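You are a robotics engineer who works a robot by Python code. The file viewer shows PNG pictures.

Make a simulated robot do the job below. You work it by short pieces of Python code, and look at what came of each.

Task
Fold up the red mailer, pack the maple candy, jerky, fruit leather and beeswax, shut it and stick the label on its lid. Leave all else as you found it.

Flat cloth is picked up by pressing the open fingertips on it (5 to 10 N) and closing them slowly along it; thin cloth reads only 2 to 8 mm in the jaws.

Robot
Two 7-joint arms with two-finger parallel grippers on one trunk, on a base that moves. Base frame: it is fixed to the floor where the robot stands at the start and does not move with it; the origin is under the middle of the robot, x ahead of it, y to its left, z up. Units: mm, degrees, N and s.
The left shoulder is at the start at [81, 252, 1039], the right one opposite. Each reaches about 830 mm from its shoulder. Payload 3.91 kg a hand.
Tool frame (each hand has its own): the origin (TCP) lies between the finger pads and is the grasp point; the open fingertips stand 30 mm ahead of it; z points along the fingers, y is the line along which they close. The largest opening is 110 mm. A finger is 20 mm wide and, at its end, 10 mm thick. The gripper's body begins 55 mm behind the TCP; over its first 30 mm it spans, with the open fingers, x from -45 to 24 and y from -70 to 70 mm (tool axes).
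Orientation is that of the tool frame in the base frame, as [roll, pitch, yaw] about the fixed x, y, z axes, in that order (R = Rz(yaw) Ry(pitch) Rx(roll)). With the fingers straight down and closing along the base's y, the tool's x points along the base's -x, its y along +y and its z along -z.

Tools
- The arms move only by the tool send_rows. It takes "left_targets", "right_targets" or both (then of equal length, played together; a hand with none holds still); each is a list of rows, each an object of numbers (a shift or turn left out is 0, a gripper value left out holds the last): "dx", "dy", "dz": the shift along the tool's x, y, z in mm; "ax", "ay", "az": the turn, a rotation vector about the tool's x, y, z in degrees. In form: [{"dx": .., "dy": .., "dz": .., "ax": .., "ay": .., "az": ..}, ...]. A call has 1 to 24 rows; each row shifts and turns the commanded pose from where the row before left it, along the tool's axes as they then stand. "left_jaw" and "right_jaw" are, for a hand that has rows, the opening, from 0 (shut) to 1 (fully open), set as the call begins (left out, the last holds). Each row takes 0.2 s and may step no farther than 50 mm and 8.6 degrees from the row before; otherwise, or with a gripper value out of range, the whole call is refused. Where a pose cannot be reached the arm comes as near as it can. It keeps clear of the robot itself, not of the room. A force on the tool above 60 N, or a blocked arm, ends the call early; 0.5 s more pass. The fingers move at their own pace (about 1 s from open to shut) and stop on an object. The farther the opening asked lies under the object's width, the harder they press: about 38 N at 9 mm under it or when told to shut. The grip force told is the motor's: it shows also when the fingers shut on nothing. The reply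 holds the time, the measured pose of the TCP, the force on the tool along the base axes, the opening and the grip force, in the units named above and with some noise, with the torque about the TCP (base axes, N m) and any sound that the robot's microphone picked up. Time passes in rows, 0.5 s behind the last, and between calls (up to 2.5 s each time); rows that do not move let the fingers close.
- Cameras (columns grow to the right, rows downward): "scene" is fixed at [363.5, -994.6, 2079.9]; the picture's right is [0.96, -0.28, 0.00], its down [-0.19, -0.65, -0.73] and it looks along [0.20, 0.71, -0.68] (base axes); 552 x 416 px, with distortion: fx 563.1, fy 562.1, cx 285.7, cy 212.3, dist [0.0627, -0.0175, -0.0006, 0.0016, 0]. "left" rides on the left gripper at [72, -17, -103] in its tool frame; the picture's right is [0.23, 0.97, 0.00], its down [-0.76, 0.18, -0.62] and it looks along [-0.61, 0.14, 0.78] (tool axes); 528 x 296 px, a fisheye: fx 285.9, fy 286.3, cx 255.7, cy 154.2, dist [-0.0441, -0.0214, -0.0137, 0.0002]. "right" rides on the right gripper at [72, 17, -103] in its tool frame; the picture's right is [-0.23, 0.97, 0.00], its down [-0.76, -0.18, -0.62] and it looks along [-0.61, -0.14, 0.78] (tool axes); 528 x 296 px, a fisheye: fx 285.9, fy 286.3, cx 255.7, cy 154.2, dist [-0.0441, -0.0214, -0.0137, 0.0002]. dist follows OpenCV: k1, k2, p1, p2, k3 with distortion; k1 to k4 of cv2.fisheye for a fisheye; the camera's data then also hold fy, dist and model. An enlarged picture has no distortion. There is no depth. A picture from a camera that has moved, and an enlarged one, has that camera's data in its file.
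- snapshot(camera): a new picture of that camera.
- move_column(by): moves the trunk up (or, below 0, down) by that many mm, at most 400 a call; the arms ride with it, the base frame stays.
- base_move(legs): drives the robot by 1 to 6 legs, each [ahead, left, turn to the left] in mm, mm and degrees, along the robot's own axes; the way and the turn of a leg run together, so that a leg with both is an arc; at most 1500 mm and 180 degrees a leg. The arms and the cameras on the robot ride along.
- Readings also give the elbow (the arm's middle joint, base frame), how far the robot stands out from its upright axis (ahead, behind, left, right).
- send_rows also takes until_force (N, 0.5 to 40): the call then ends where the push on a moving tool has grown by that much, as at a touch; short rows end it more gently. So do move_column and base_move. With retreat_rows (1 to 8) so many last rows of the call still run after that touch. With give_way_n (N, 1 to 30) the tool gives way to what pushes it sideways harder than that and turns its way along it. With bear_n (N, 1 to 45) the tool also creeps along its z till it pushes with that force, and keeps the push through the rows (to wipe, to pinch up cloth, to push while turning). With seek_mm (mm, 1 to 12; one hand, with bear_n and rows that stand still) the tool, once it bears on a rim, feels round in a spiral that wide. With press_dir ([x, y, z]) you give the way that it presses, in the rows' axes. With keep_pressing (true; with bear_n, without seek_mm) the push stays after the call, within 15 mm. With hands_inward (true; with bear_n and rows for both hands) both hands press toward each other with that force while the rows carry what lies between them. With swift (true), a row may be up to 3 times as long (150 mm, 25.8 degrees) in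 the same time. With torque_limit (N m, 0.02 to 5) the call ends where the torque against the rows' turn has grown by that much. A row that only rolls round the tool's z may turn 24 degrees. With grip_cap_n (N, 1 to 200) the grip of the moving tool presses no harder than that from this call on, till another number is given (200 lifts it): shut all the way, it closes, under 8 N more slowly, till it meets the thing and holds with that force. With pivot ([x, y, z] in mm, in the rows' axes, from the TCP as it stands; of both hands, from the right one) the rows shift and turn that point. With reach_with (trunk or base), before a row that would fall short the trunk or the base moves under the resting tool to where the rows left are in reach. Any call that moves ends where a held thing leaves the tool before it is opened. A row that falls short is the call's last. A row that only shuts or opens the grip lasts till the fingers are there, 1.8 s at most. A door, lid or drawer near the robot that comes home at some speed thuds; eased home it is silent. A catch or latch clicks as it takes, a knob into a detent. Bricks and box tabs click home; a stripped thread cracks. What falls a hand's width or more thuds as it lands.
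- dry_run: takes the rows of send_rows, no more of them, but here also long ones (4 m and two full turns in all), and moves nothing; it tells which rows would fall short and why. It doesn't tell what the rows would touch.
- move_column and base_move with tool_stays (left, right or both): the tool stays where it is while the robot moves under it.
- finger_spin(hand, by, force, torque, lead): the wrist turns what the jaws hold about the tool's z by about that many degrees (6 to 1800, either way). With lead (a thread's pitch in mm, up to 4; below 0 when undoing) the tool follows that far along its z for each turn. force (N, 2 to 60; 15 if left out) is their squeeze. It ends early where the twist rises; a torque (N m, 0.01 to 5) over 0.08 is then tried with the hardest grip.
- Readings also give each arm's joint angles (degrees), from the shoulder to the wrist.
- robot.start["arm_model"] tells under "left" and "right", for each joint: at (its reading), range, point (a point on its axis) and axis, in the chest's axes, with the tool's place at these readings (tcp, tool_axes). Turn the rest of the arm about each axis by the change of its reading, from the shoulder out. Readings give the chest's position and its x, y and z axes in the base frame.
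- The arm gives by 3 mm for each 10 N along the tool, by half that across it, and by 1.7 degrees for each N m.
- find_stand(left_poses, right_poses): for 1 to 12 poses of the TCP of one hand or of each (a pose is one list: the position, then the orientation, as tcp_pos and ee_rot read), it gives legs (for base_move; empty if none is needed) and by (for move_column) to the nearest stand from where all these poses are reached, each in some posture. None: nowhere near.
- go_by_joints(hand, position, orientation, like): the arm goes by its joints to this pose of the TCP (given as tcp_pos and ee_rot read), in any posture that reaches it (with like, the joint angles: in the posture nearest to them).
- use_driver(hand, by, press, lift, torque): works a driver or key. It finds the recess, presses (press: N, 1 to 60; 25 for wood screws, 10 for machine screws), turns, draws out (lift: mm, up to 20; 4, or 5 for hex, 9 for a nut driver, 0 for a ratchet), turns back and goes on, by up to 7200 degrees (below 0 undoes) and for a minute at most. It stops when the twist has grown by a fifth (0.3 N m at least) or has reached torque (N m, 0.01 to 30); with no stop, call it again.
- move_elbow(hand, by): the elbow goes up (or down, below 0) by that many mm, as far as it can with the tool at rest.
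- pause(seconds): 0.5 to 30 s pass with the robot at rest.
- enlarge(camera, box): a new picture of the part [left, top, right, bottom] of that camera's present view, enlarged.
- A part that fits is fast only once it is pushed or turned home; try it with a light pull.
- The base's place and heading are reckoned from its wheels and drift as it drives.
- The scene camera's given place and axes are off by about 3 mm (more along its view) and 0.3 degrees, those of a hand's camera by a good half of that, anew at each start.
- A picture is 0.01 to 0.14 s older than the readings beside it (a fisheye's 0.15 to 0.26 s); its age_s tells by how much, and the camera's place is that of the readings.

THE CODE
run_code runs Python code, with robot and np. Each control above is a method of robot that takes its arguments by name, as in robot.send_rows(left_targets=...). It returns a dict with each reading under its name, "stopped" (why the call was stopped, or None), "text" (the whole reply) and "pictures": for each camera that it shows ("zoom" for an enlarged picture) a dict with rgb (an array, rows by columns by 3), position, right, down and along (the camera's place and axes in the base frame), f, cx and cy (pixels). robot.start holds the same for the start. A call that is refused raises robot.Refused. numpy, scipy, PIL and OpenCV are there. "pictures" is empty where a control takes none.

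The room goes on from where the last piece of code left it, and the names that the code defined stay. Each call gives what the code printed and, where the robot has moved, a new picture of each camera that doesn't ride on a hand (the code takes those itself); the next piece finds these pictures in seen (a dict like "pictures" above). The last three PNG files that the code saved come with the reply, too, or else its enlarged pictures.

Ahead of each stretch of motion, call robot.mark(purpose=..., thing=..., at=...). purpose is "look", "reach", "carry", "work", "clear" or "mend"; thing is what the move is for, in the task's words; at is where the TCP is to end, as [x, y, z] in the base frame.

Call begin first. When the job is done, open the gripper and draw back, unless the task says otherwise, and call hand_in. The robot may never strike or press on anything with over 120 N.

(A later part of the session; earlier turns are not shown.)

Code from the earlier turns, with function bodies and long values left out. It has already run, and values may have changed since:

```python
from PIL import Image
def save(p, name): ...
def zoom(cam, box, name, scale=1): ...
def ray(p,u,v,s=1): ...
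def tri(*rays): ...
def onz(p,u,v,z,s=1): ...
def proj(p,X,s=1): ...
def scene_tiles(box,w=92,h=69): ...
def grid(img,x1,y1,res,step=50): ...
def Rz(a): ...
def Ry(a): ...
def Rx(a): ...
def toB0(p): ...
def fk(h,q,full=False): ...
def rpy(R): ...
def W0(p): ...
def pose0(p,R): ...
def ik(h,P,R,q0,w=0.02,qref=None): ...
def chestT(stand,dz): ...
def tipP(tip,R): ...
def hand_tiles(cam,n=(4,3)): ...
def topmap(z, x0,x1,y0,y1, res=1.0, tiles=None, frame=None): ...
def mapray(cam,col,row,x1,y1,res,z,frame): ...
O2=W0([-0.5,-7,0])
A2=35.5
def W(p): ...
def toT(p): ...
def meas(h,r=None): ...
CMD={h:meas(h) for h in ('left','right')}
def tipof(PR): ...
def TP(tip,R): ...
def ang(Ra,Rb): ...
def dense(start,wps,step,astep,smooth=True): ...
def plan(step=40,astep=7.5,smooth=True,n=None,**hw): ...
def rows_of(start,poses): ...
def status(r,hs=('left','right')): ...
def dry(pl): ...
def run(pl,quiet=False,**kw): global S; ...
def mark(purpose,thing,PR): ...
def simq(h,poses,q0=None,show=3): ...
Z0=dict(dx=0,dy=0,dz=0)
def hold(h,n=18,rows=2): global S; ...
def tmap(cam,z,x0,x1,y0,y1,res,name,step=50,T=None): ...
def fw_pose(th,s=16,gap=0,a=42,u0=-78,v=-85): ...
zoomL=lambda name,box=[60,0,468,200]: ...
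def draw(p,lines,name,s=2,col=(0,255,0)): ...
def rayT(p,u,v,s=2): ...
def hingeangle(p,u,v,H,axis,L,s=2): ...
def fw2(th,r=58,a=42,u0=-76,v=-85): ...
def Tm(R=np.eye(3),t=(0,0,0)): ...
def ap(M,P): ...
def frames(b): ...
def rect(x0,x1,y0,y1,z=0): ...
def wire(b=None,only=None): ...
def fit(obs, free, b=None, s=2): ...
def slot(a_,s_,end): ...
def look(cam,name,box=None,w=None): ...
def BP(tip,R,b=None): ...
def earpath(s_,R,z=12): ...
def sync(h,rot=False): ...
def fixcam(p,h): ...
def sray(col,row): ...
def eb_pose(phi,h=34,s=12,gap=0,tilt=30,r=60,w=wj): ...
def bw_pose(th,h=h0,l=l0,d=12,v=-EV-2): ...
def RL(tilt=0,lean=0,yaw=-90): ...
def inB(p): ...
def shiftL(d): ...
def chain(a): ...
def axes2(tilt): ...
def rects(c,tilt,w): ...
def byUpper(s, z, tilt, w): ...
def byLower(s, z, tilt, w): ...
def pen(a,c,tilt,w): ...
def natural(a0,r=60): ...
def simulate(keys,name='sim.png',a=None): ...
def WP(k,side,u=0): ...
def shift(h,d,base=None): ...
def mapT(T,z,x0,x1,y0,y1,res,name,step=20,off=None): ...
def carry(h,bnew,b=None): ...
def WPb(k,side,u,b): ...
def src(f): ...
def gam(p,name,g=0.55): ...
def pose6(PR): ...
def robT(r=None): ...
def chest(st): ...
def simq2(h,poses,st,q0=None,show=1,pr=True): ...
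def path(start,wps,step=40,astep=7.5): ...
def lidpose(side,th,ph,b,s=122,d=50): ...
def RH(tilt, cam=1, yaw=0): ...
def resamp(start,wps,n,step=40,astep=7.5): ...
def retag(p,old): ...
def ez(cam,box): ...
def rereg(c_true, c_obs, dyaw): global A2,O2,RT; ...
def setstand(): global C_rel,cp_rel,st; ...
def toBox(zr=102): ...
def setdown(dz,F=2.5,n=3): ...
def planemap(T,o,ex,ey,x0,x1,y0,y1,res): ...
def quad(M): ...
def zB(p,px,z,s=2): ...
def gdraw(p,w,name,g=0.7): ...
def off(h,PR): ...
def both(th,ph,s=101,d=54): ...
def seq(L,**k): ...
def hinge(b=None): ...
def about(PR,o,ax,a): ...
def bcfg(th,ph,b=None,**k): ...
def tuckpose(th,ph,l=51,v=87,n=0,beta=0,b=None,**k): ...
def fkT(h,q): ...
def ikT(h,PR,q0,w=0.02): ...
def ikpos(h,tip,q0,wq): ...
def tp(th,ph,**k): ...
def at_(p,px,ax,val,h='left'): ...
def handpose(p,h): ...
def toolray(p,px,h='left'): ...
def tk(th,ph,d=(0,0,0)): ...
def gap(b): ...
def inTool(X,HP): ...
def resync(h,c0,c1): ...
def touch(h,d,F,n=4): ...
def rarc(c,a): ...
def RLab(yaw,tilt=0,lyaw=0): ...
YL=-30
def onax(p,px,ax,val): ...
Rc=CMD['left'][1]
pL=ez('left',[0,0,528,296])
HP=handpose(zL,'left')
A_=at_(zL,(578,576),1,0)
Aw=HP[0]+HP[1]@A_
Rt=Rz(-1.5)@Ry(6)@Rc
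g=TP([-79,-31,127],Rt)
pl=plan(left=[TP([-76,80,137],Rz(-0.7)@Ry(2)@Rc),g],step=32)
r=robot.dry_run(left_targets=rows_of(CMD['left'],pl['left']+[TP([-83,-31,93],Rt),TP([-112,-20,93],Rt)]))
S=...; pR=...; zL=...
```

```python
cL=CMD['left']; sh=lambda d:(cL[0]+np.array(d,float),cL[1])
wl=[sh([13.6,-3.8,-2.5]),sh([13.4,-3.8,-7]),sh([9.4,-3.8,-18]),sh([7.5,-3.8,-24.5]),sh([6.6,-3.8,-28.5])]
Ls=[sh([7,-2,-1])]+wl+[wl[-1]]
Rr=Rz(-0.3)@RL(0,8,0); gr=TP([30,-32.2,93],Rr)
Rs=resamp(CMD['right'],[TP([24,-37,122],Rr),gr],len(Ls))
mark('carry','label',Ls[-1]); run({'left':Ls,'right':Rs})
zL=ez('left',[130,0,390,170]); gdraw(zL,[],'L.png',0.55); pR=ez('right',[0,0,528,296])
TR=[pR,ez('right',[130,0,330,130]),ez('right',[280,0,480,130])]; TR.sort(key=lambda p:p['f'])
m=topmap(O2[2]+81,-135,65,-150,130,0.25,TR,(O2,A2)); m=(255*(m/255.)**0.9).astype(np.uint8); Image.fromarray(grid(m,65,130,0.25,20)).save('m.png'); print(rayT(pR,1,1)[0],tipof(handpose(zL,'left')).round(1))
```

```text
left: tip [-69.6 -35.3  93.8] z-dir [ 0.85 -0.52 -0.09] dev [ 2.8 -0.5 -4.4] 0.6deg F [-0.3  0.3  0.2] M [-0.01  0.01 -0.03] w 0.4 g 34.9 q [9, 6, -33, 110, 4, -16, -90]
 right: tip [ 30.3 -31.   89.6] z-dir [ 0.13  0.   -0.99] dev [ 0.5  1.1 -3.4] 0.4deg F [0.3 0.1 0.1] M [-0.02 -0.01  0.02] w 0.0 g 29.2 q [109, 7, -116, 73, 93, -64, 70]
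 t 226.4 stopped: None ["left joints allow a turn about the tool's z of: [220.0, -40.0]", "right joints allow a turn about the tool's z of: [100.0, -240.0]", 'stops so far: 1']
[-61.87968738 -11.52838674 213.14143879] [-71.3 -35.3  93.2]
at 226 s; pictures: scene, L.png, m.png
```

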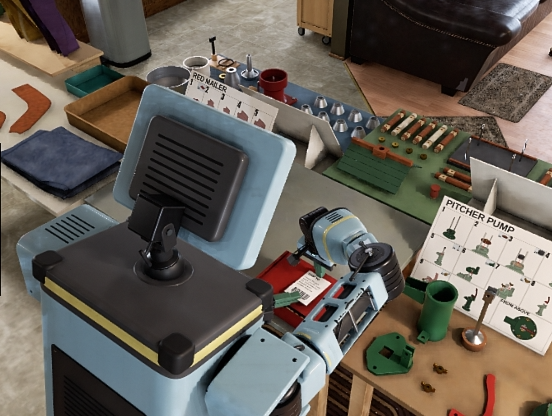

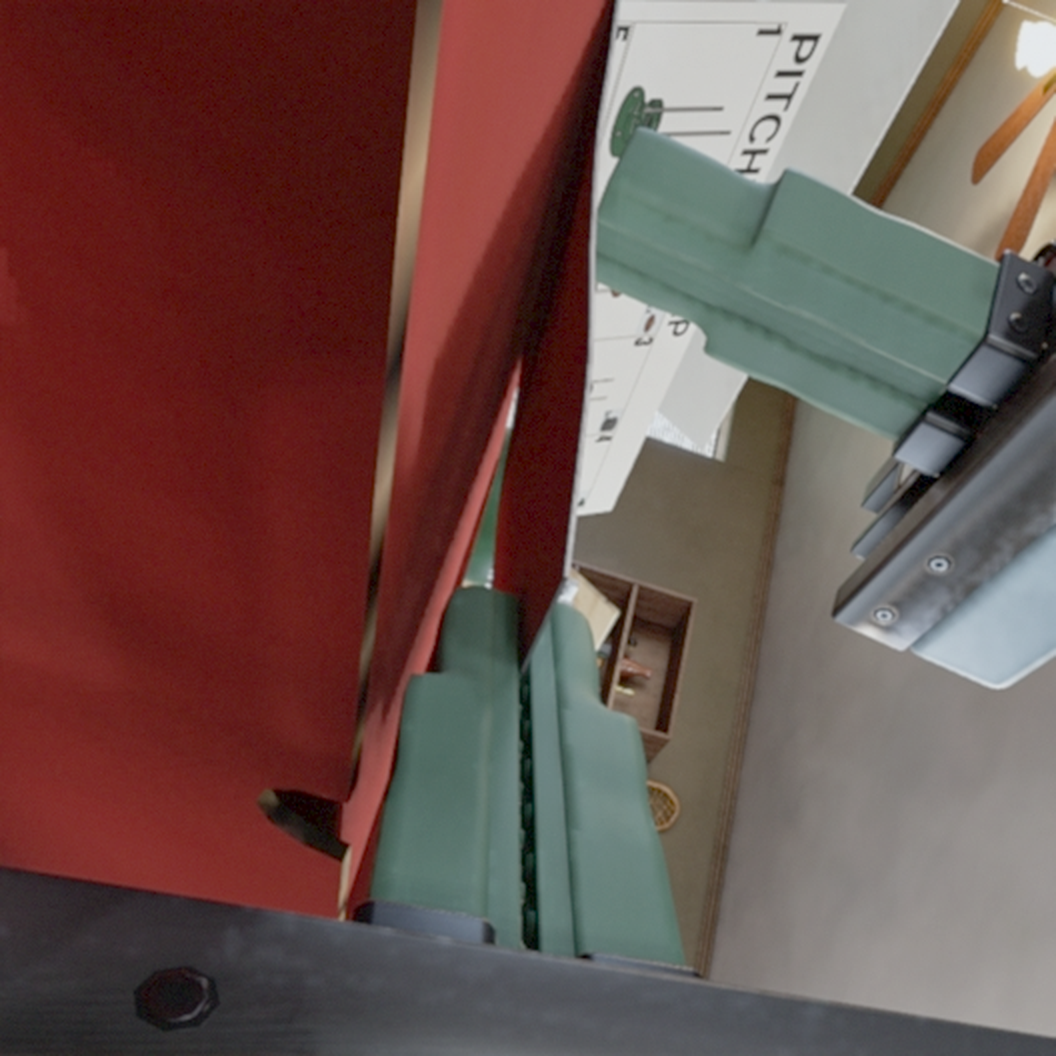

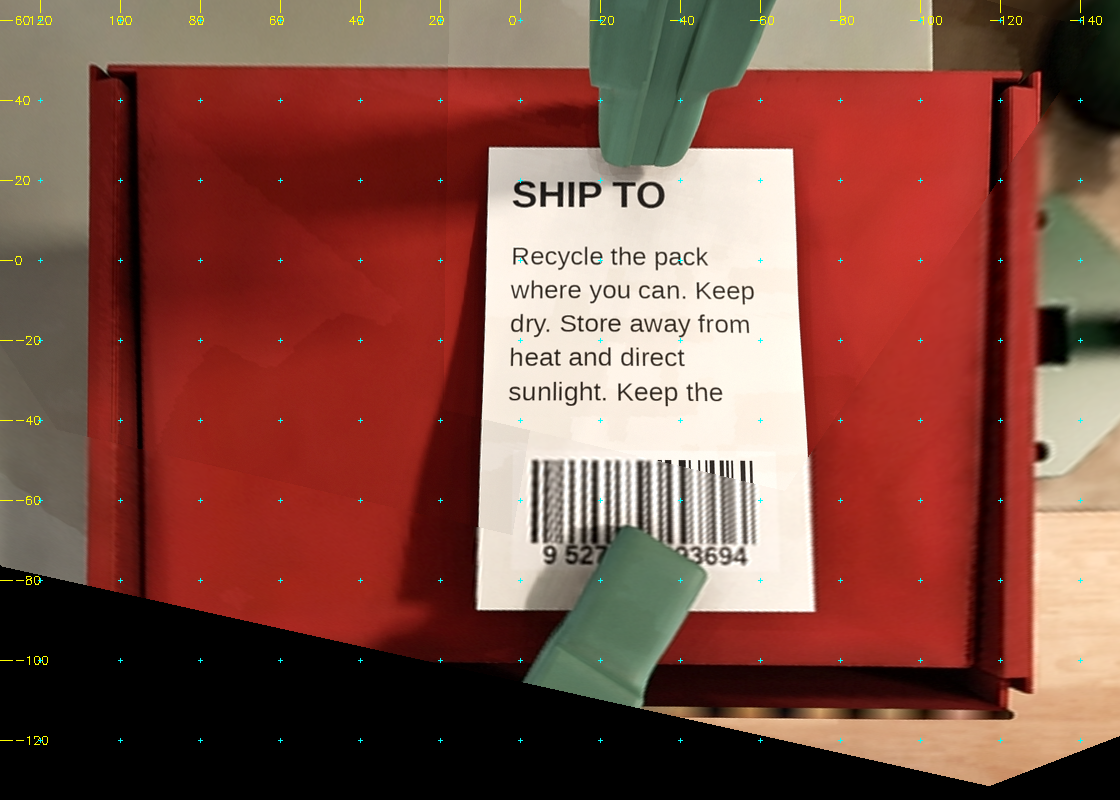

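```python
mark('work','label',TP([29,-31,81],Rr))
S=robot.send_rows(right_targets=[Z0]*3,bear_n=10,keep_pressing=True); status(S,('right',))
cL=CMD['left']; zdir=Rz(YL-1.5)@np.array([1,0,0.])
l1=(cL[0]+[0,0,2.5],cL[1]); l2=(l1[0]-34*zdir+[0,0,1],cL[1]); l3=(l1[0]-62*zdir+[0,0,0],cL[1])
mark('clear','label',l3)
S=robot.send_rows(left_targets=rows_of(cL,[l1]),left_jaw=0.06); CMD['left']=l1
run({'left':[(0.6*l1[0]+0.4*l2[0],cL[1]),l2,l3]})
zL=ez('left',[130,0,390,170]); gdraw(zL,[],'L.png',0.55); pR=ez('right',[0,0,528,296]); gdraw(pR,[],'R.png',0.9)
```

```text
right: tip [ 30.9 -30.9  82.9] z-dir [ 0.14  0.   -0.99] dev [  1.    1.2 -10.1] 0.4deg F [-4.1  0.3 11.6] M [0.02 0.19 0.  ] w 0.0 g 30.0 q [108, 7, -116, 72, 93, -63, 70]
 t 227.4 stopped: None ["right joints allow a turn about the tool's z of: [100.0, -240.0]", 'stops so far: 1']
 left: tip [-121.9   -4.2   96.5] z-dir [ 0.85 -0.52 -0.09] dev [ 3.4 -1.8 -4.2] 0.8deg F [ 0.1 -0.8  0.9] M [-0.01 -0.02  0.03] w 5.9 g 0.1 q [0, 12, -32, 119, 4, -15, -89]
 right: tip [ 31.3 -30.9  82.9] z-dir [ 0.14  0.   -0.99] dev [  1.4   1.2 -10.1] 0.3deg F [-3.2  0.1  9.7] M [0.01 0.16 0.  ] w 0.0 g 29.5 q [108, 7, -116, 72, 92, -64, 70]
 t 230.0 stopped: None ["left joints allow a turn about the tool's z of: [210.0, -70.0]", 'stops so far: 1']
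at 230 s; pictures: scene, L.png, R.png
```

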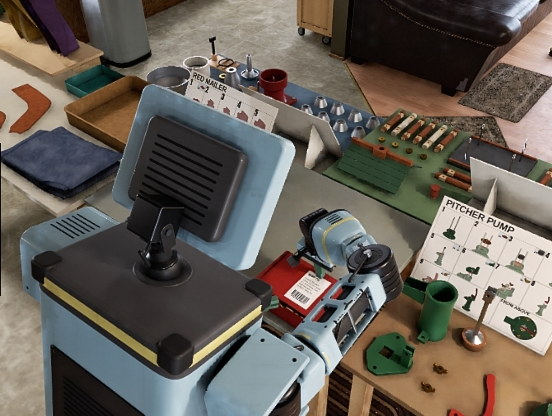

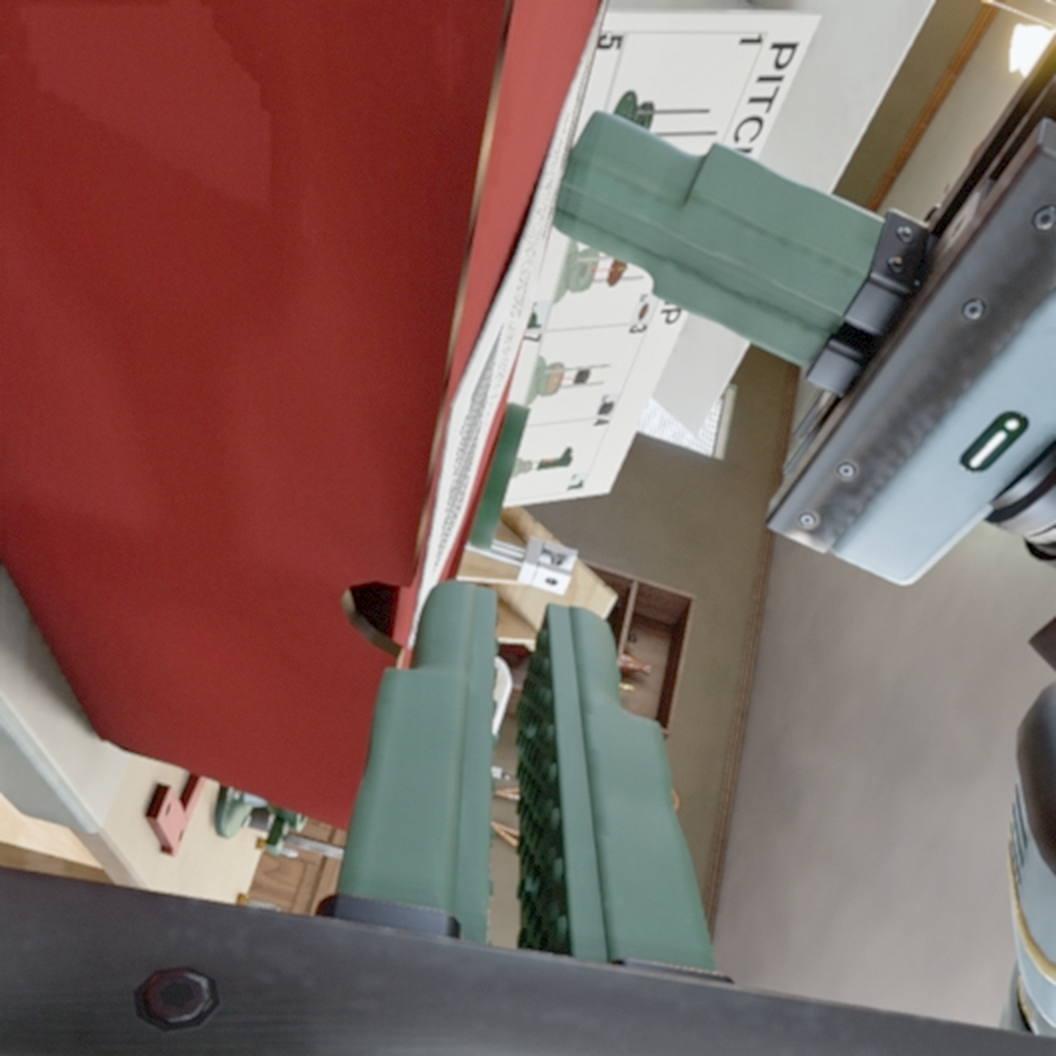

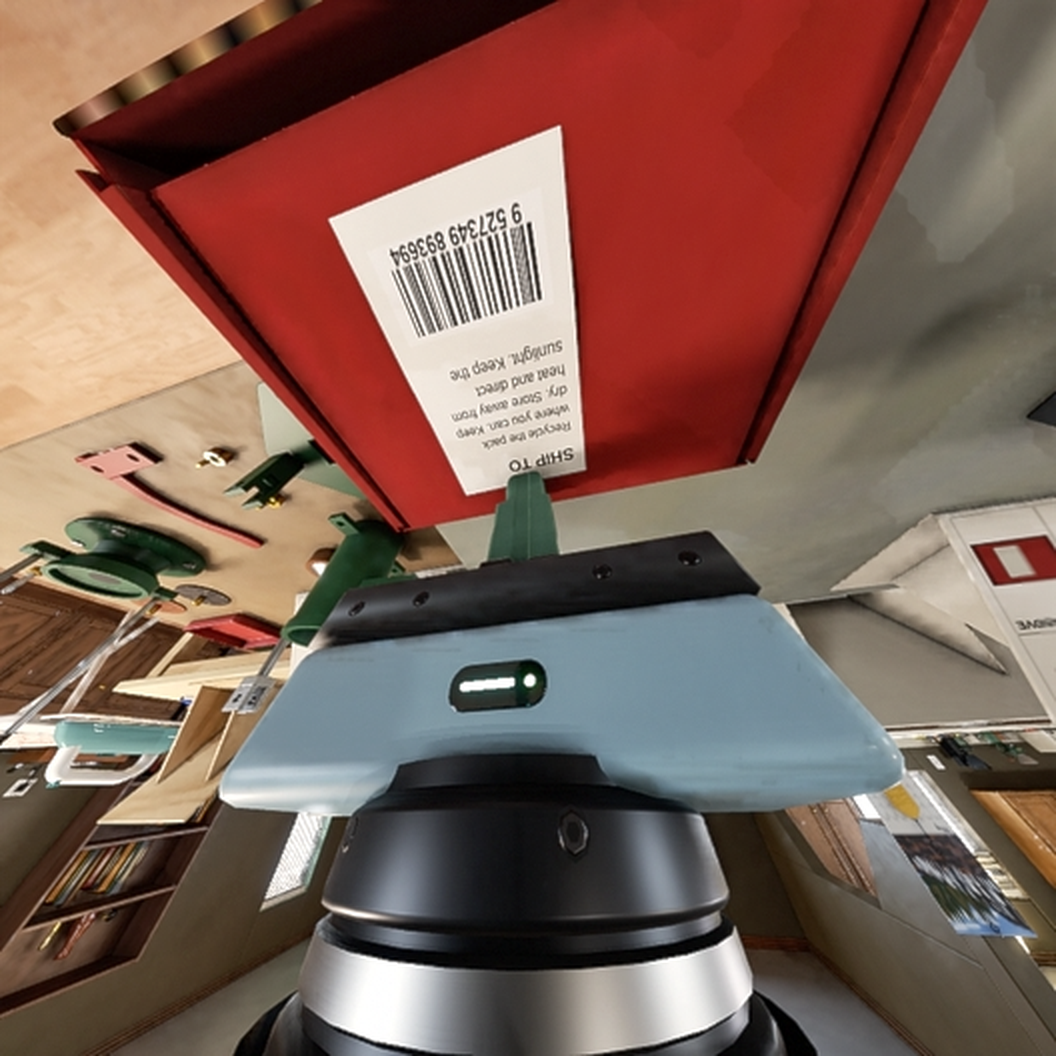

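```python
cL=CMD['left']; sh=lambda d:(cL[0]+np.array(d,float),cL[1])
mark('work','red mailer: front wall',sh([6,-4,-35]))
run(plan(left=[sh([-6,0,-8]),sh([-7,-2,-28]),sh([-3,-4,-35])],step=14),quiet=True,left_jaw=0.0)
r=touch('left',[9.5,0,0],7,n=3)
pR=ez('right',[0,0,528,296]); gdraw(pR,[],'R.png',0.9); pS=look('scene','S.png',box=[265,255,345,335])
```

```text
left: tip [-118.4   -6.5   63.7] z-dir [ 0.85 -0.52 -0.09] dev [ 0.4 -0.2 -2. ] 0.7deg F [-4.2  0.7  1.8] M [-0.03 -0.09  0.01] w 0.2 g 5.6 q [1, 12, -33, 112, 3, -8, -89]
 right: tip [ 31.3 -31.   82.9] z-dir [ 0.14  0.   -0.99] dev [  1.4   1.2 -10.1] 0.2deg F [-2.3 -0.3  9. ] M [-0.02  0.1   0.02] w 0.0 g 29.5 q [108, 7, -116, 72, 92, -63, 70]
 t 232.0 stopped: None ["left joints allow a turn about the tool's z of: [210.0, -100.0]", 'stops so far: 1']
at 232 s; pictures: scene, R.png, S.png
```

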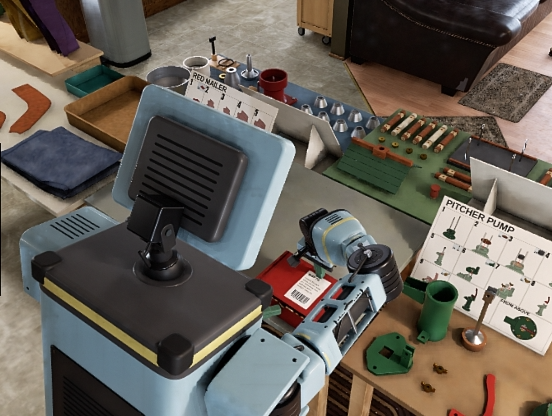

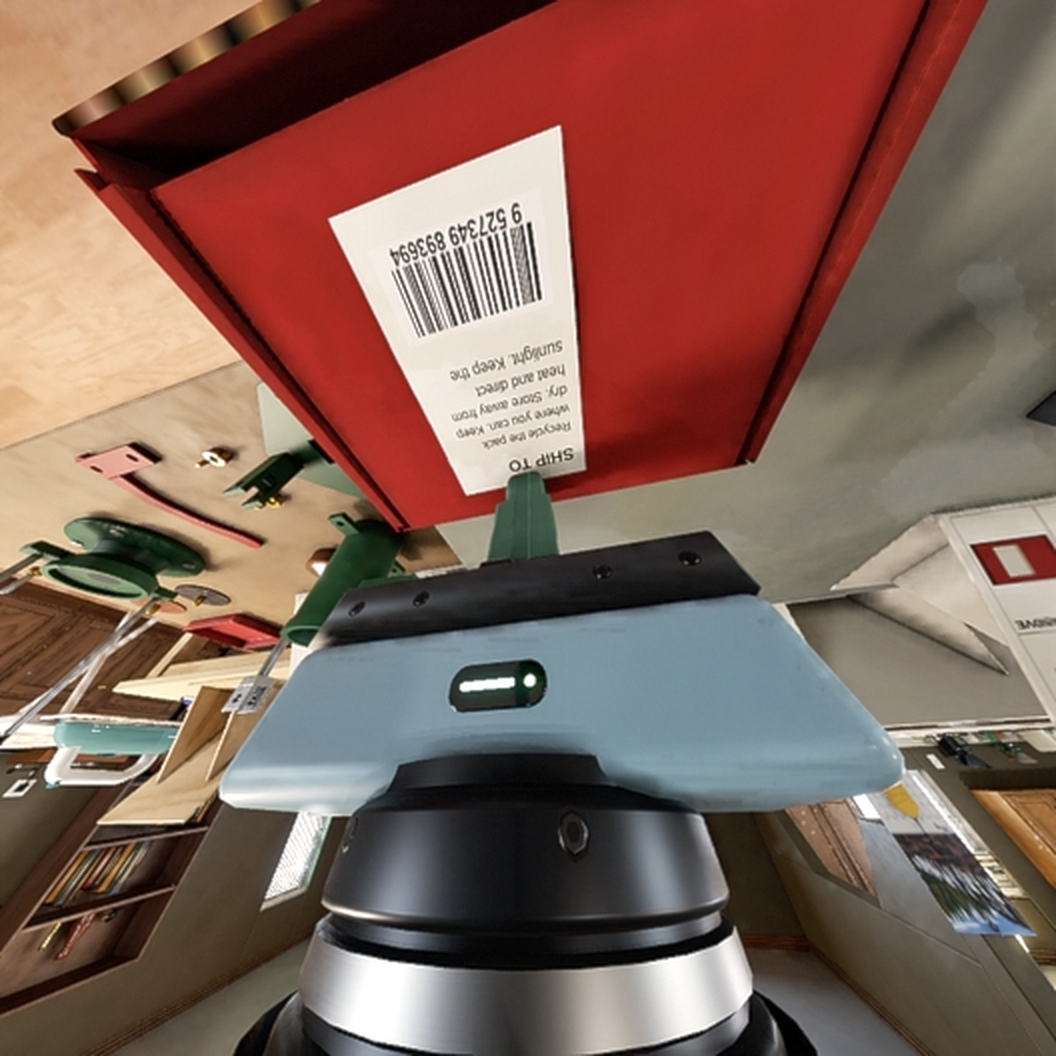

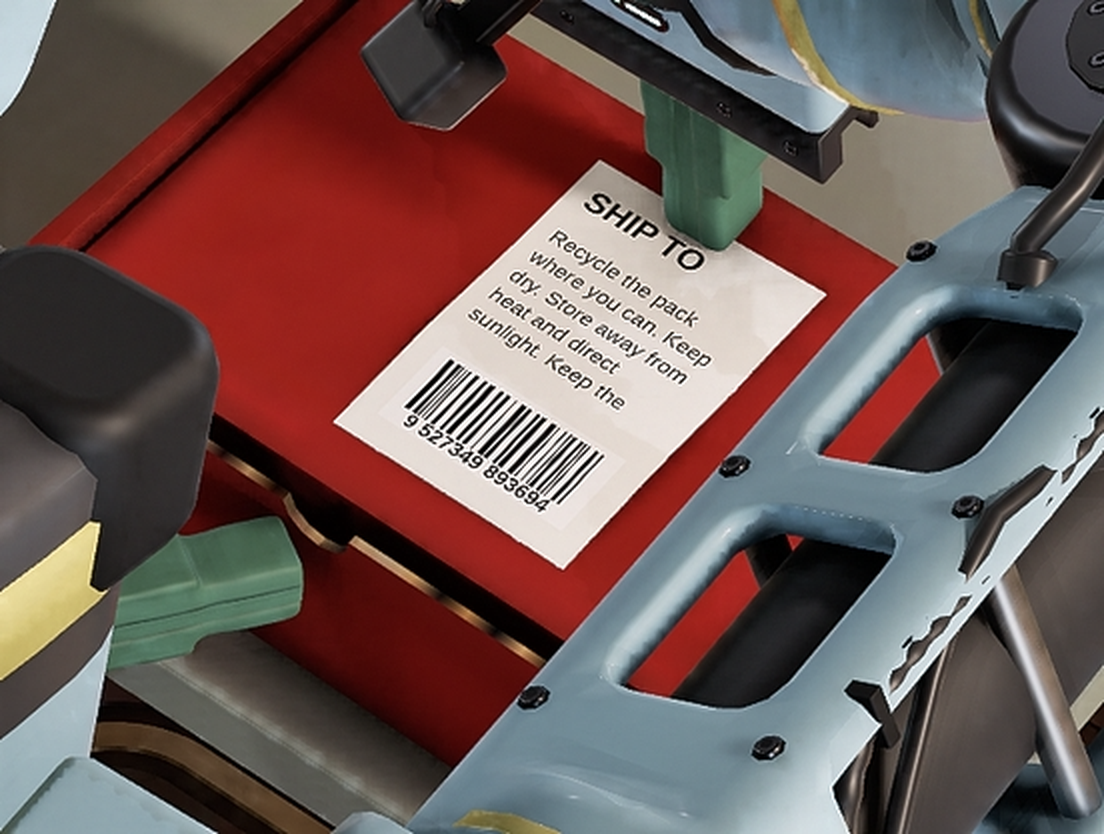

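```python
r=touch('left',[5,0,0],4.5,n=2)
pR=ez('right',[0,0,528,296]); gdraw(pR,[],'a.png',0.9)
mR=meas('right'); CMD['right']=(np.array([CMD['right'][0][0],CMD['right'][0][1],mR[0][2]]),CMD['right'][1])
g=(CMD['right'][0]+Rz(-0.3)@np.array([-103,0,0]),CMD['right'][1]); mark('work','label',g)
run(plan(n=12,right=[g]),bear_n=10)
pR=ez('right',[0,0,528,296]); gdraw(pR,[],'R.png',0.9); pS=look('scene','S.png',box=[265,255,345,335])
```

```text
left: tip [-113.7   -6.2   62.7] z-dir [ 0.85 -0.52 -0.09] dev [ 0.1  0.1 -3.2] 0.5deg F [-5.4  3.4  3.1] M [-0.02 -0.1   0.05] w 0.2 g 4.8 q [2, 12, -33, 112, 3, -8, -89]
 right: tip [ 31.5 -30.9  82.9] z-dir [ 0.14  0.   -0.99] dev [  1.5   1.2 -10.1] 0.4deg F [-1.3 -1.4 10.4] M [-0.06  0.11  0.01] w 0.0 g 29.4 q [108, 7, -116, 72, 92, -63, 69]
 t 232.7 stopped: None ["left joints allow a turn about the tool's z of: [210.0, -100.0]", 'stops so far: 1']
 left: tip [-112.4   -6.1   61.1] z-dir [ 0.85 -0.52 -0.09] dev [ 1.4  0.2 -4.6] 0.7deg F [-6.5  1.6 -0.3] M [-0.04  0.01  0.02] w 0.2 g 5.3 q [2, 12, -33, 112, 3, -8, -88]
 right: tip [-66.4 -30.6  80.5] z-dir [ 0.15  0.   -0.99] dev [ 6.2  1.  -2.5] 0.8deg F [ 6.7  0.3 12.9] M [-0.03 -0.09  0.01] w 0.0 g 29.8 q [111, 11, -117, 97, 82, -63, 92]
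 t 235.6 stopped: None ["right joints allow a turn about the tool's z of: [80.0, -260.0]", 'stops so far: 1']
at 236 s; pictures: scene, a.png, R.png, S.png
```

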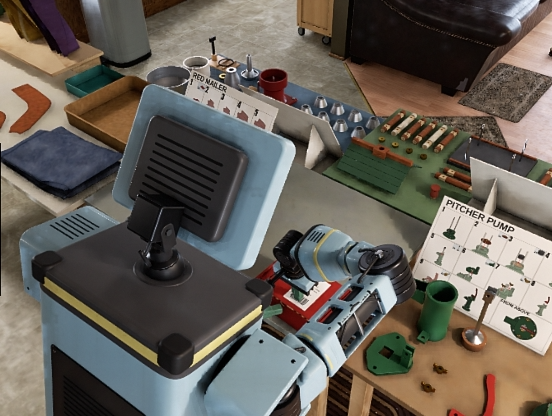

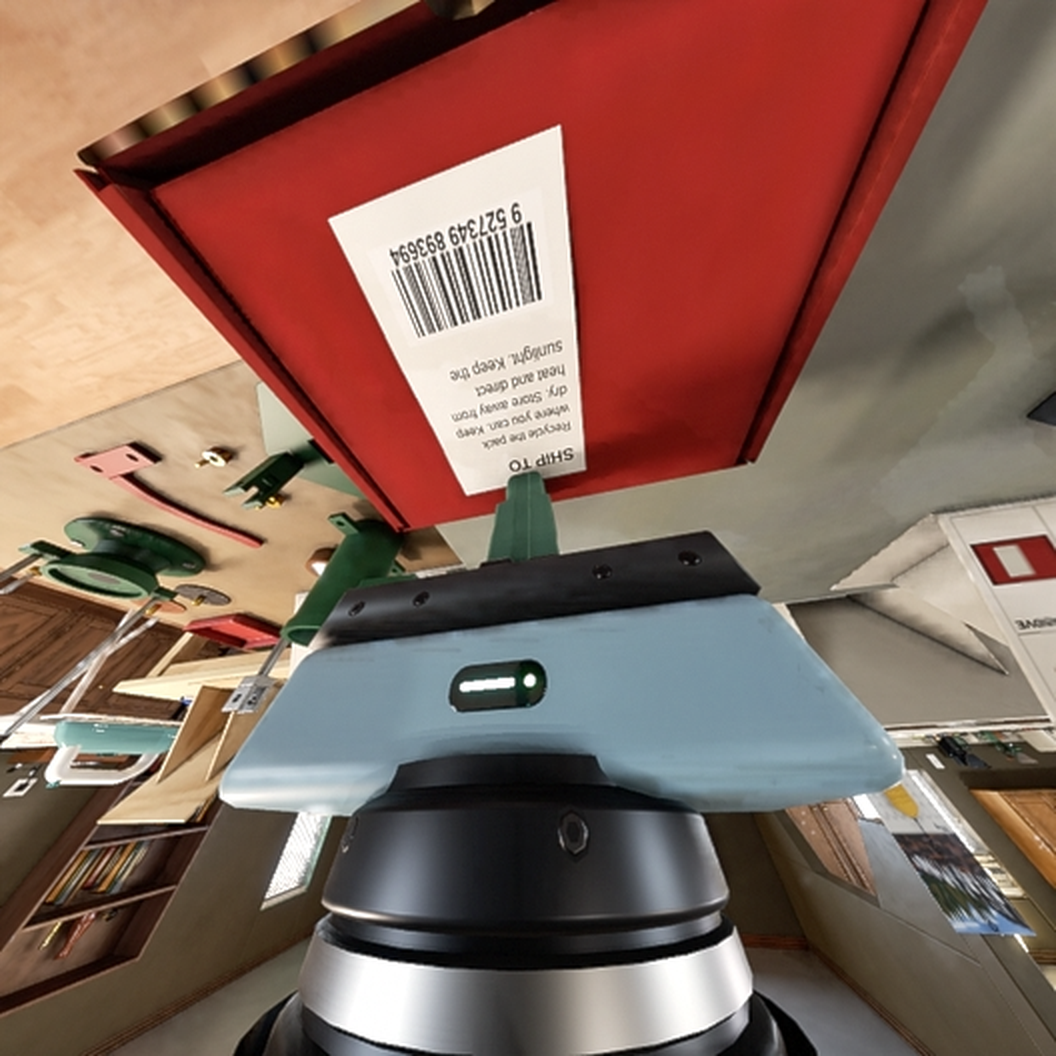

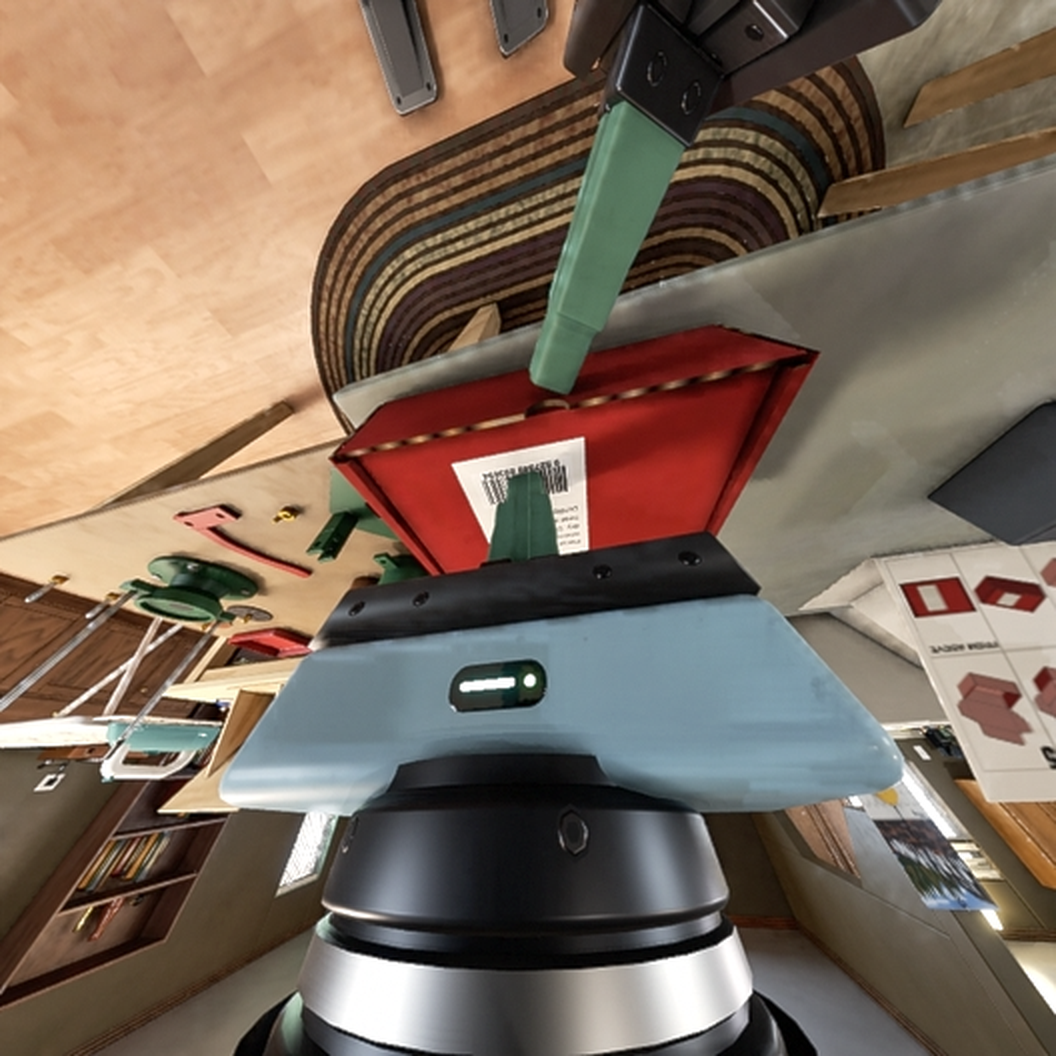

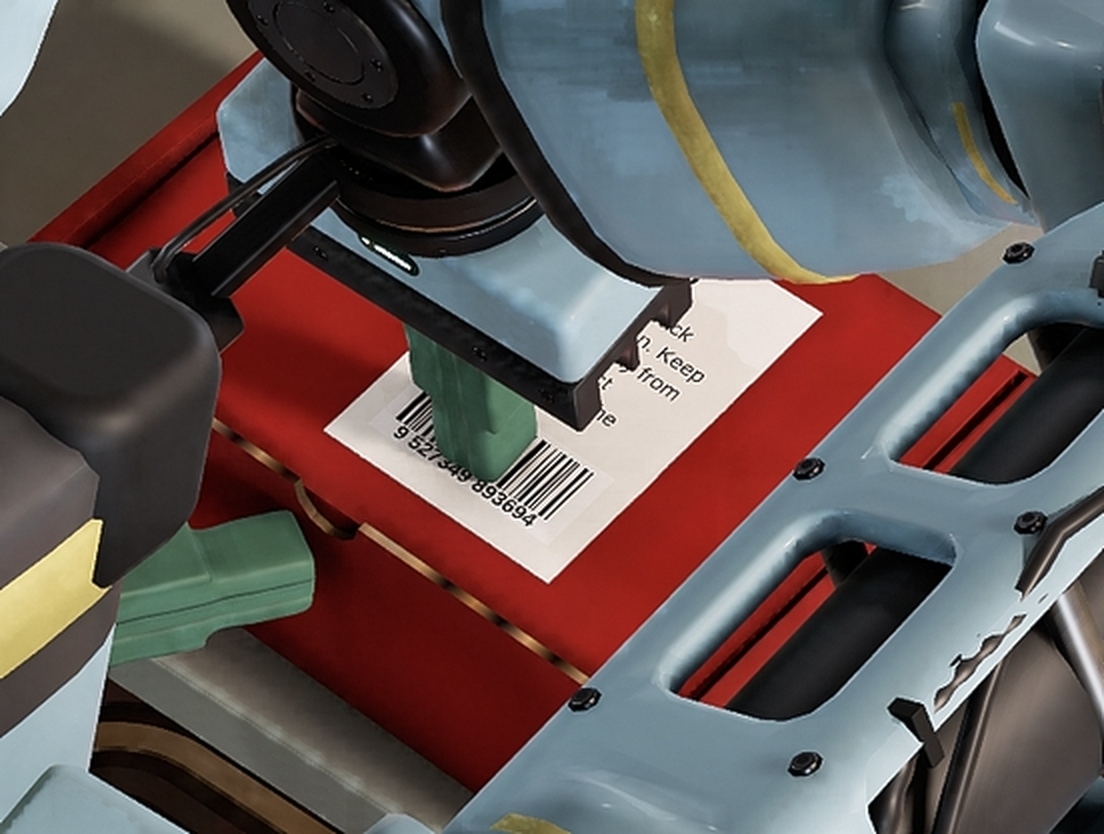

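```python
print(CMD)
print(S['text'])
for h in ('left','right'):
    print(h, meas(h), tipof(meas(h)))
```

```text
{'left': (array([-139.25125287,    9.22440793,   68.47041998]), array([[ 0.51788951,  0.09997532,  0.84958542],
       [ 0.85354743,  0.00576638, -0.52098323],
       [-0.0569845 ,  0.99497321, -0.08234733]])), 'right': (array([-77.1737239 , -31.63883457, 112.6       ]), array([[-9.90254494e-01,  5.23596383e-03,  1.39171193e-01],
       [ 5.18500779e-03,  9.99986292e-01, -7.28705323e-04],
       [-1.39173101e-01,  1.08420217e-19, -9.90268069e-01]]))}
time: 235.6
left_tcp_pos: [586.2, -84.5, 863.4]
left_ee_rot: [95.3, 2.9, 93.7]
left_contact_force: [-6.2, -2.4, -0.3]
left_ft_torque: [-0.04, -0.01, 0.02]
left_grip_width: 0.2
left_grasp_force: 5.3
left_joint angles: [1.9, 12.0, -32.7, 111.6, 3.4, -8.4, -88.5]
left_elbow: [90.6, -117.9, 895.1]
right_tcp_pos: [664.0, -79.3, 909.6]
right_ee_rot: [179.8, 8.8, -145.5]
right_contact_force: [5.3, 4.1, 12.9]
right_ft_torque: [0.03, -0.09, 0.01]
right_grip_width: 0.0
right_grasp_force: 29.8
right_joint angles: [111.3, 11.1, -117.2, 97.0, 82.2, -63.2, 92.4]
right_elbow: [760.3, -344.2, 1233.9]
right joints allow a turn about the tool's z of: [80.0, -260.0]
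trunk travel left (down, up): [-474.0, 40.0]
robot x, y, heading: [293.9, -338.4, 38.0]
stands out: [488.0, 280.0, 374.0, 357.0]
chest position: [308.8, -333.0, 1224.3]
chest axes: [[0.7544, 0.5928, -0.2819], [-0.6179, 0.7863, -0.0001], [0.2216, 0.1743, 0.9594]]
stops so far: 1
left (array([-137.88824784,    9.42708235,   63.9       ]), array([[ 0.51512536,  0.10511906,  0.85064437],
       [ 0.85562037, -0.0044849 , -0.51758446],
       [-0.05059294,  0.99444953, -0.09225229]])) [-112.36891671   -6.10045132   61.13243119]
right (array([-71.0001329 , -30.64610171, 110.1       ]), array([[-0.98821897,  0.00382927,  0.15299868],
       [ 0.00431195,  0.99998672,  0.0028231 ],
       [-0.15298584,  0.00344956, -0.98822236]])) [-66.41017254 -30.56140877  80.45332918]
at 236 s; pictures: none, as the robot has not moved
```

```python
p1=look('scene','a_scene',[245,235,365,345])
p2=look('right','a_right')
p3=look('left','a_left')
```

```text
Traceback (most recent call last):
  File "code152", line 1, in <module>
    p1=look('scene','a_scene',[245,235,365,345])
  File "code27", line 12, in look
    p=ez(cam,box); draw(p,[] if w is None else w,name); return p
                   ~~~~^^^^^^^^^^^^^^^^^^^^^^^^^^^^^^^
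  File "code19", line 12, in draw
    Image.fromarray(im).save(name)
    ~~~~~~~~~~~~~~~~~~~~~~~~^^^^^^
ValueError: unknown file extension:
at 236 s; pictures: 590_zoom.png
```

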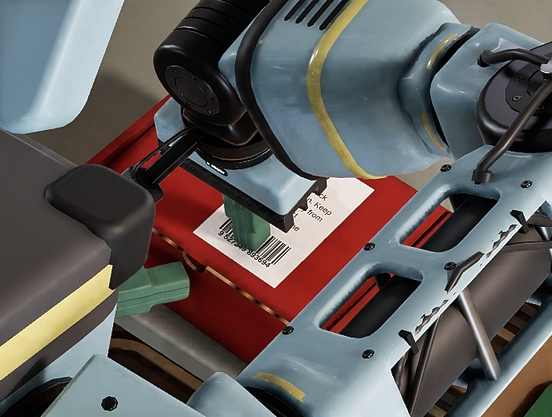

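```python
p2=look('right','a_right.png')
p3=look('left','a_left.png')
p1=look('scene','a_scene.png',[275,270,335,325])
```

```text
at 236 s; pictures: a_right.png, a_left.png, a_scene.png
```

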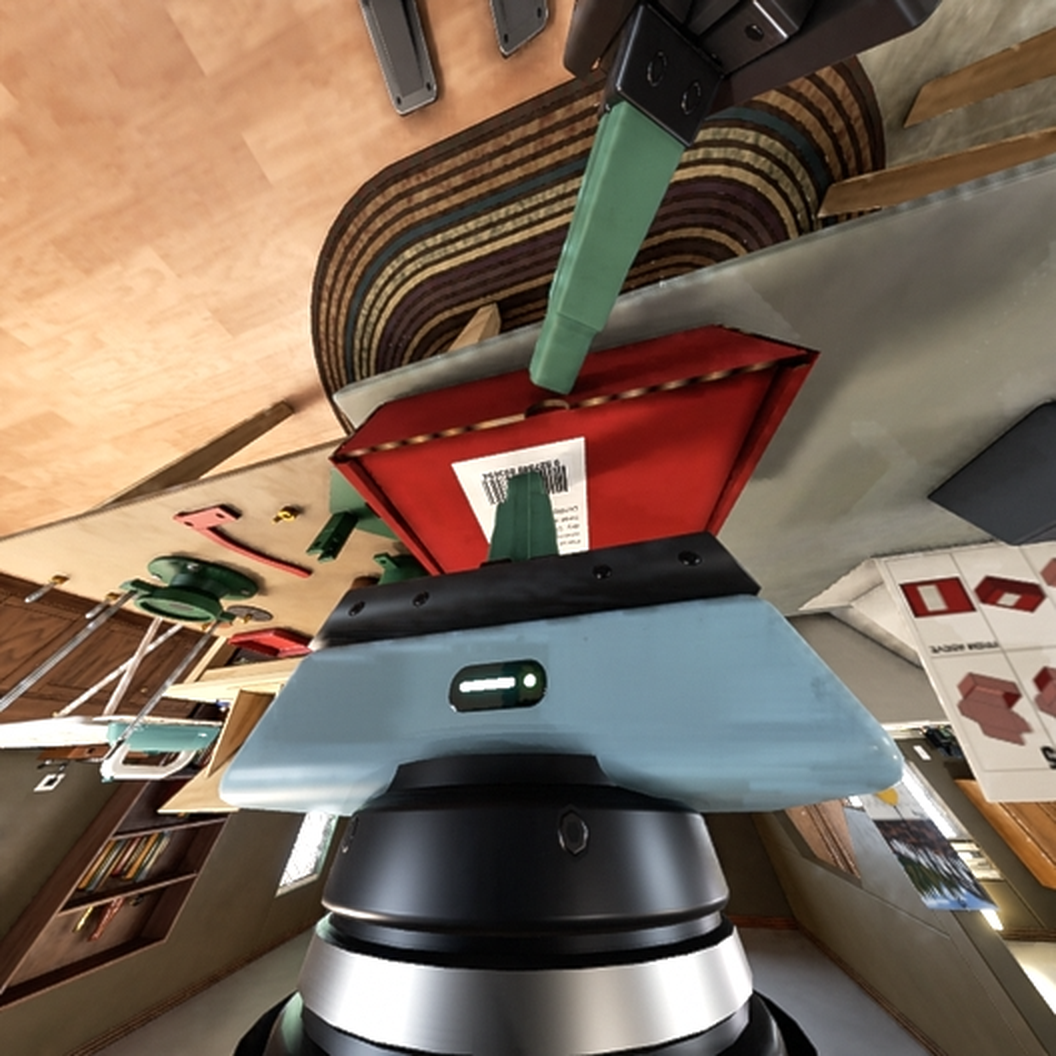

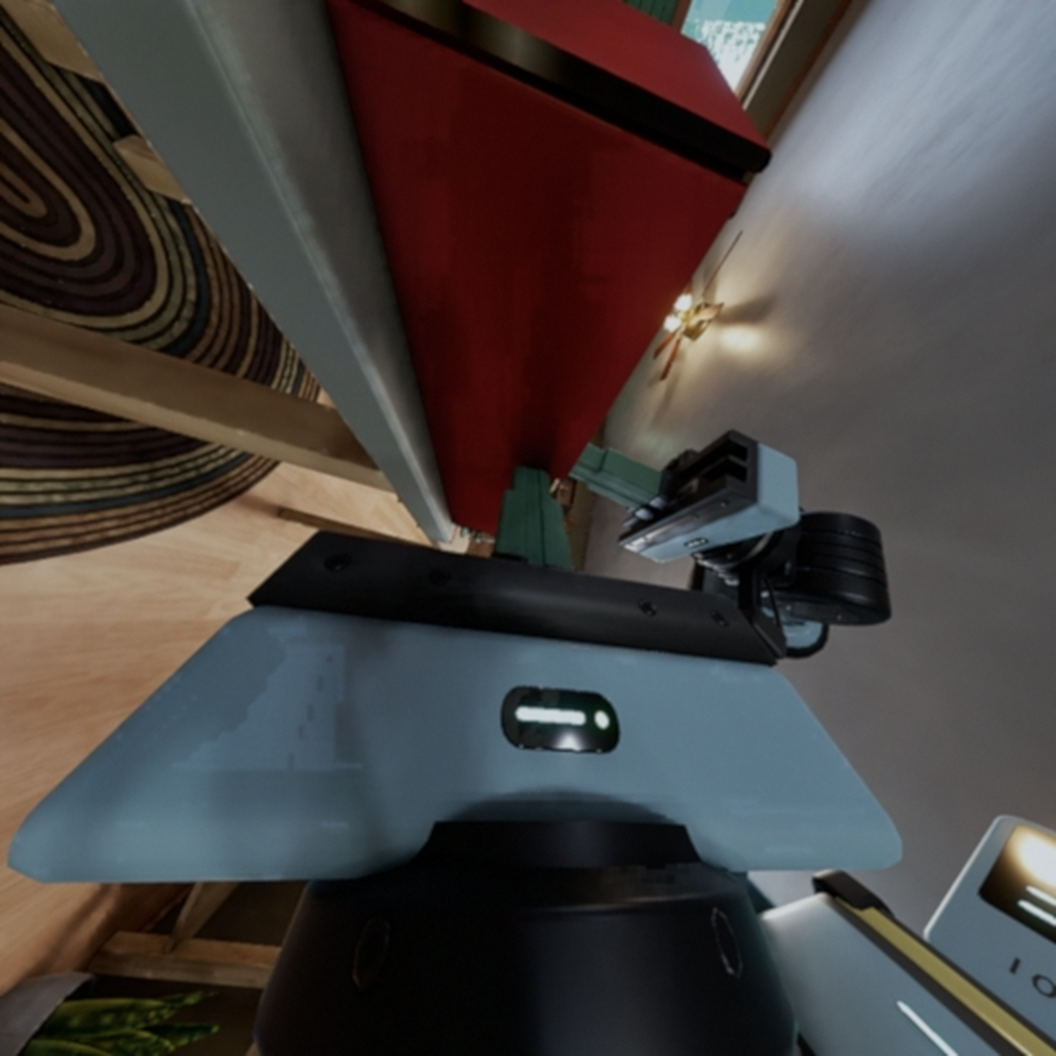

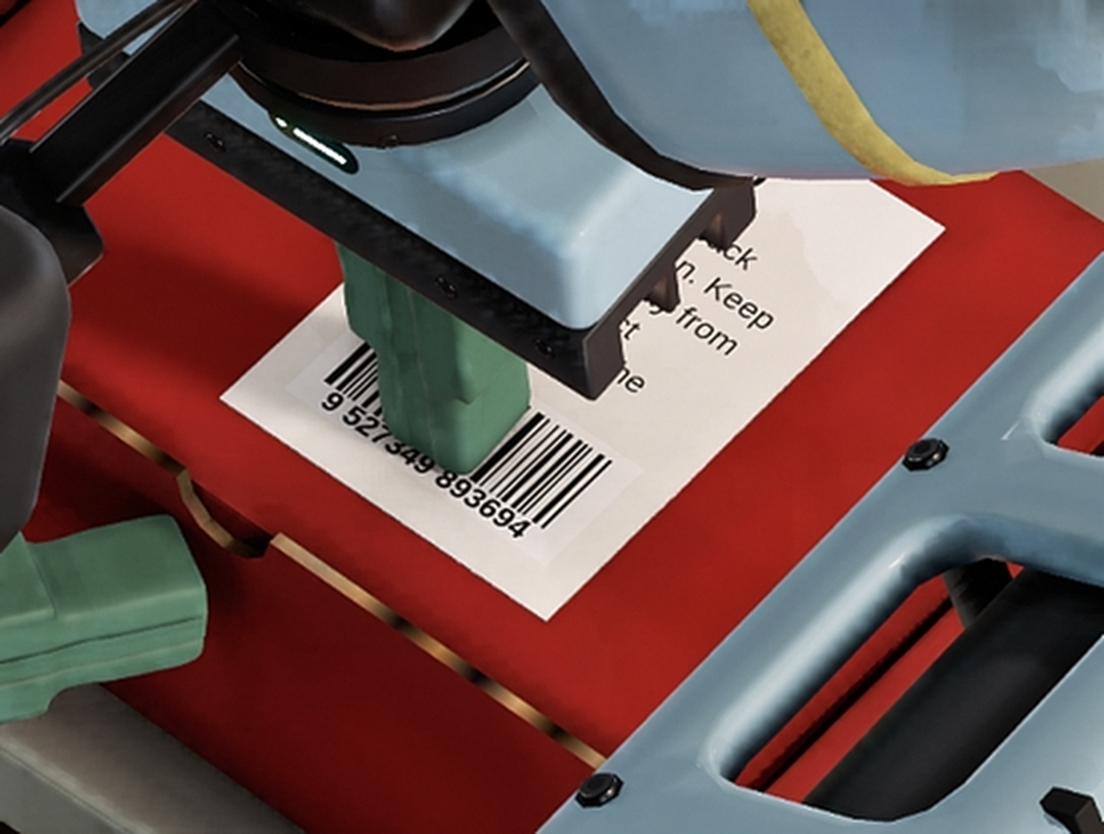

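```python
g=(CMD['right'][0]+np.array([-9,0,0.]),CMD['right'][1])
mark('work','label',g)
run(plan(n=3,right=[g]),bear_n=10)
p1=look('scene','a_scene.png',[275,270,335,325])
```

```text
left: tip [-112.1   -6.1   61.1] z-dir [ 0.85 -0.52 -0.09] dev [ 1.6  0.2 -4.6] 0.7deg F [-5.4  1.  -0.8] M [-0.01  0.03 -0.01] w 0.2 g 5.6 q [2, 12, -33, 112, 3, -8, -88]
 right: tip [-76.9 -29.4  80.7] z-dir [ 0.15  0.   -0.99] dev [ 4.9  2.2 -2.2] 0.5deg F [ 5.3 -0.4 10.3] M [ 0.01 -0.13  0.  ] w 0.0 g 29.3 q [111, 11, -117, 99, 82, -64, 94]
 t 236.7 stopped: None ["right joints allow a turn about the tool's z of: [80.0, -260.0]", 'stops so far: 1']
at 237 s; pictures: scene, a_scene.png
```

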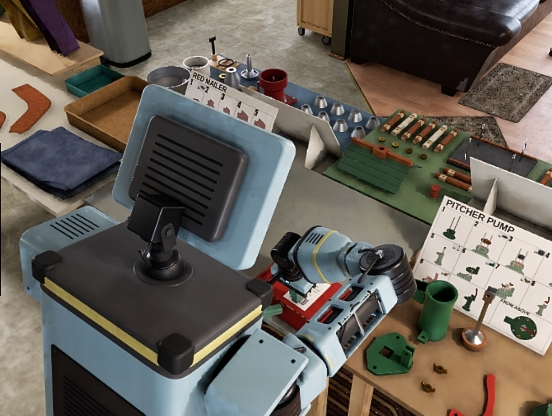

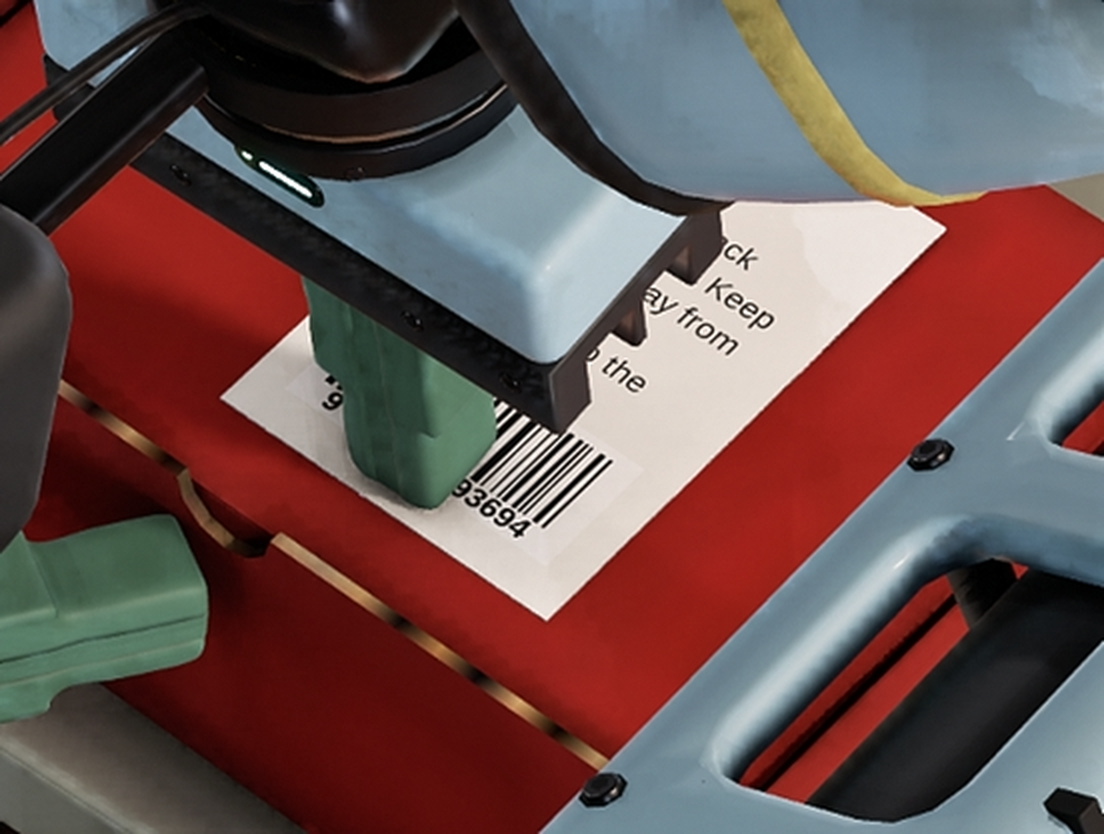

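```python
RLh=CMD['left'][1]; RRh=CMD['right'][1]
tl=tipof(CMD['left']); tr=tipof(CMD['right'])
print(tl,tr)
L1=TP(tl+np.array([-18,22,12.]),RLh); L2=TP([-150,60,110],RLh); L3=TP([-165,130,160],RLh)
R1=TP(tr+np.array([4,1,25.]),RRh); R2=TP([-80,-60,140],RRh); R3=TP([-90,-190,190],RRh)
pl=plan(step=30,left=[L1,L2,L3],right=[R1,R2,R3])
dry(pl)
for a,b in zip(pl['left'],pl['right']): print(tipof(a).round(0),tipof(b).round(0))
```

```text
[-113.76369019   -6.40508899   66.        ] [-81.9985881  -31.66069573  82.89195794]
dry 8 every row is in reach
[-127.    9.   74.] [-78. -31. 109.]
[-137.   26.   85.] [-79. -46. 130.]
[-144.   42.   97.] [-81. -68. 145.]
[-150.   59.  110.] [-82. -90. 159.]
[-155.   77.  122.] [ -84. -114.  171.]
[-159.   94.  135.] [ -86. -138.  180.]
[-163.  112.  147.] [ -88. -164.  187.]
[-165.  130.  160.] [ -90. -190.  190.]
at 237 s; pictures: scene
```

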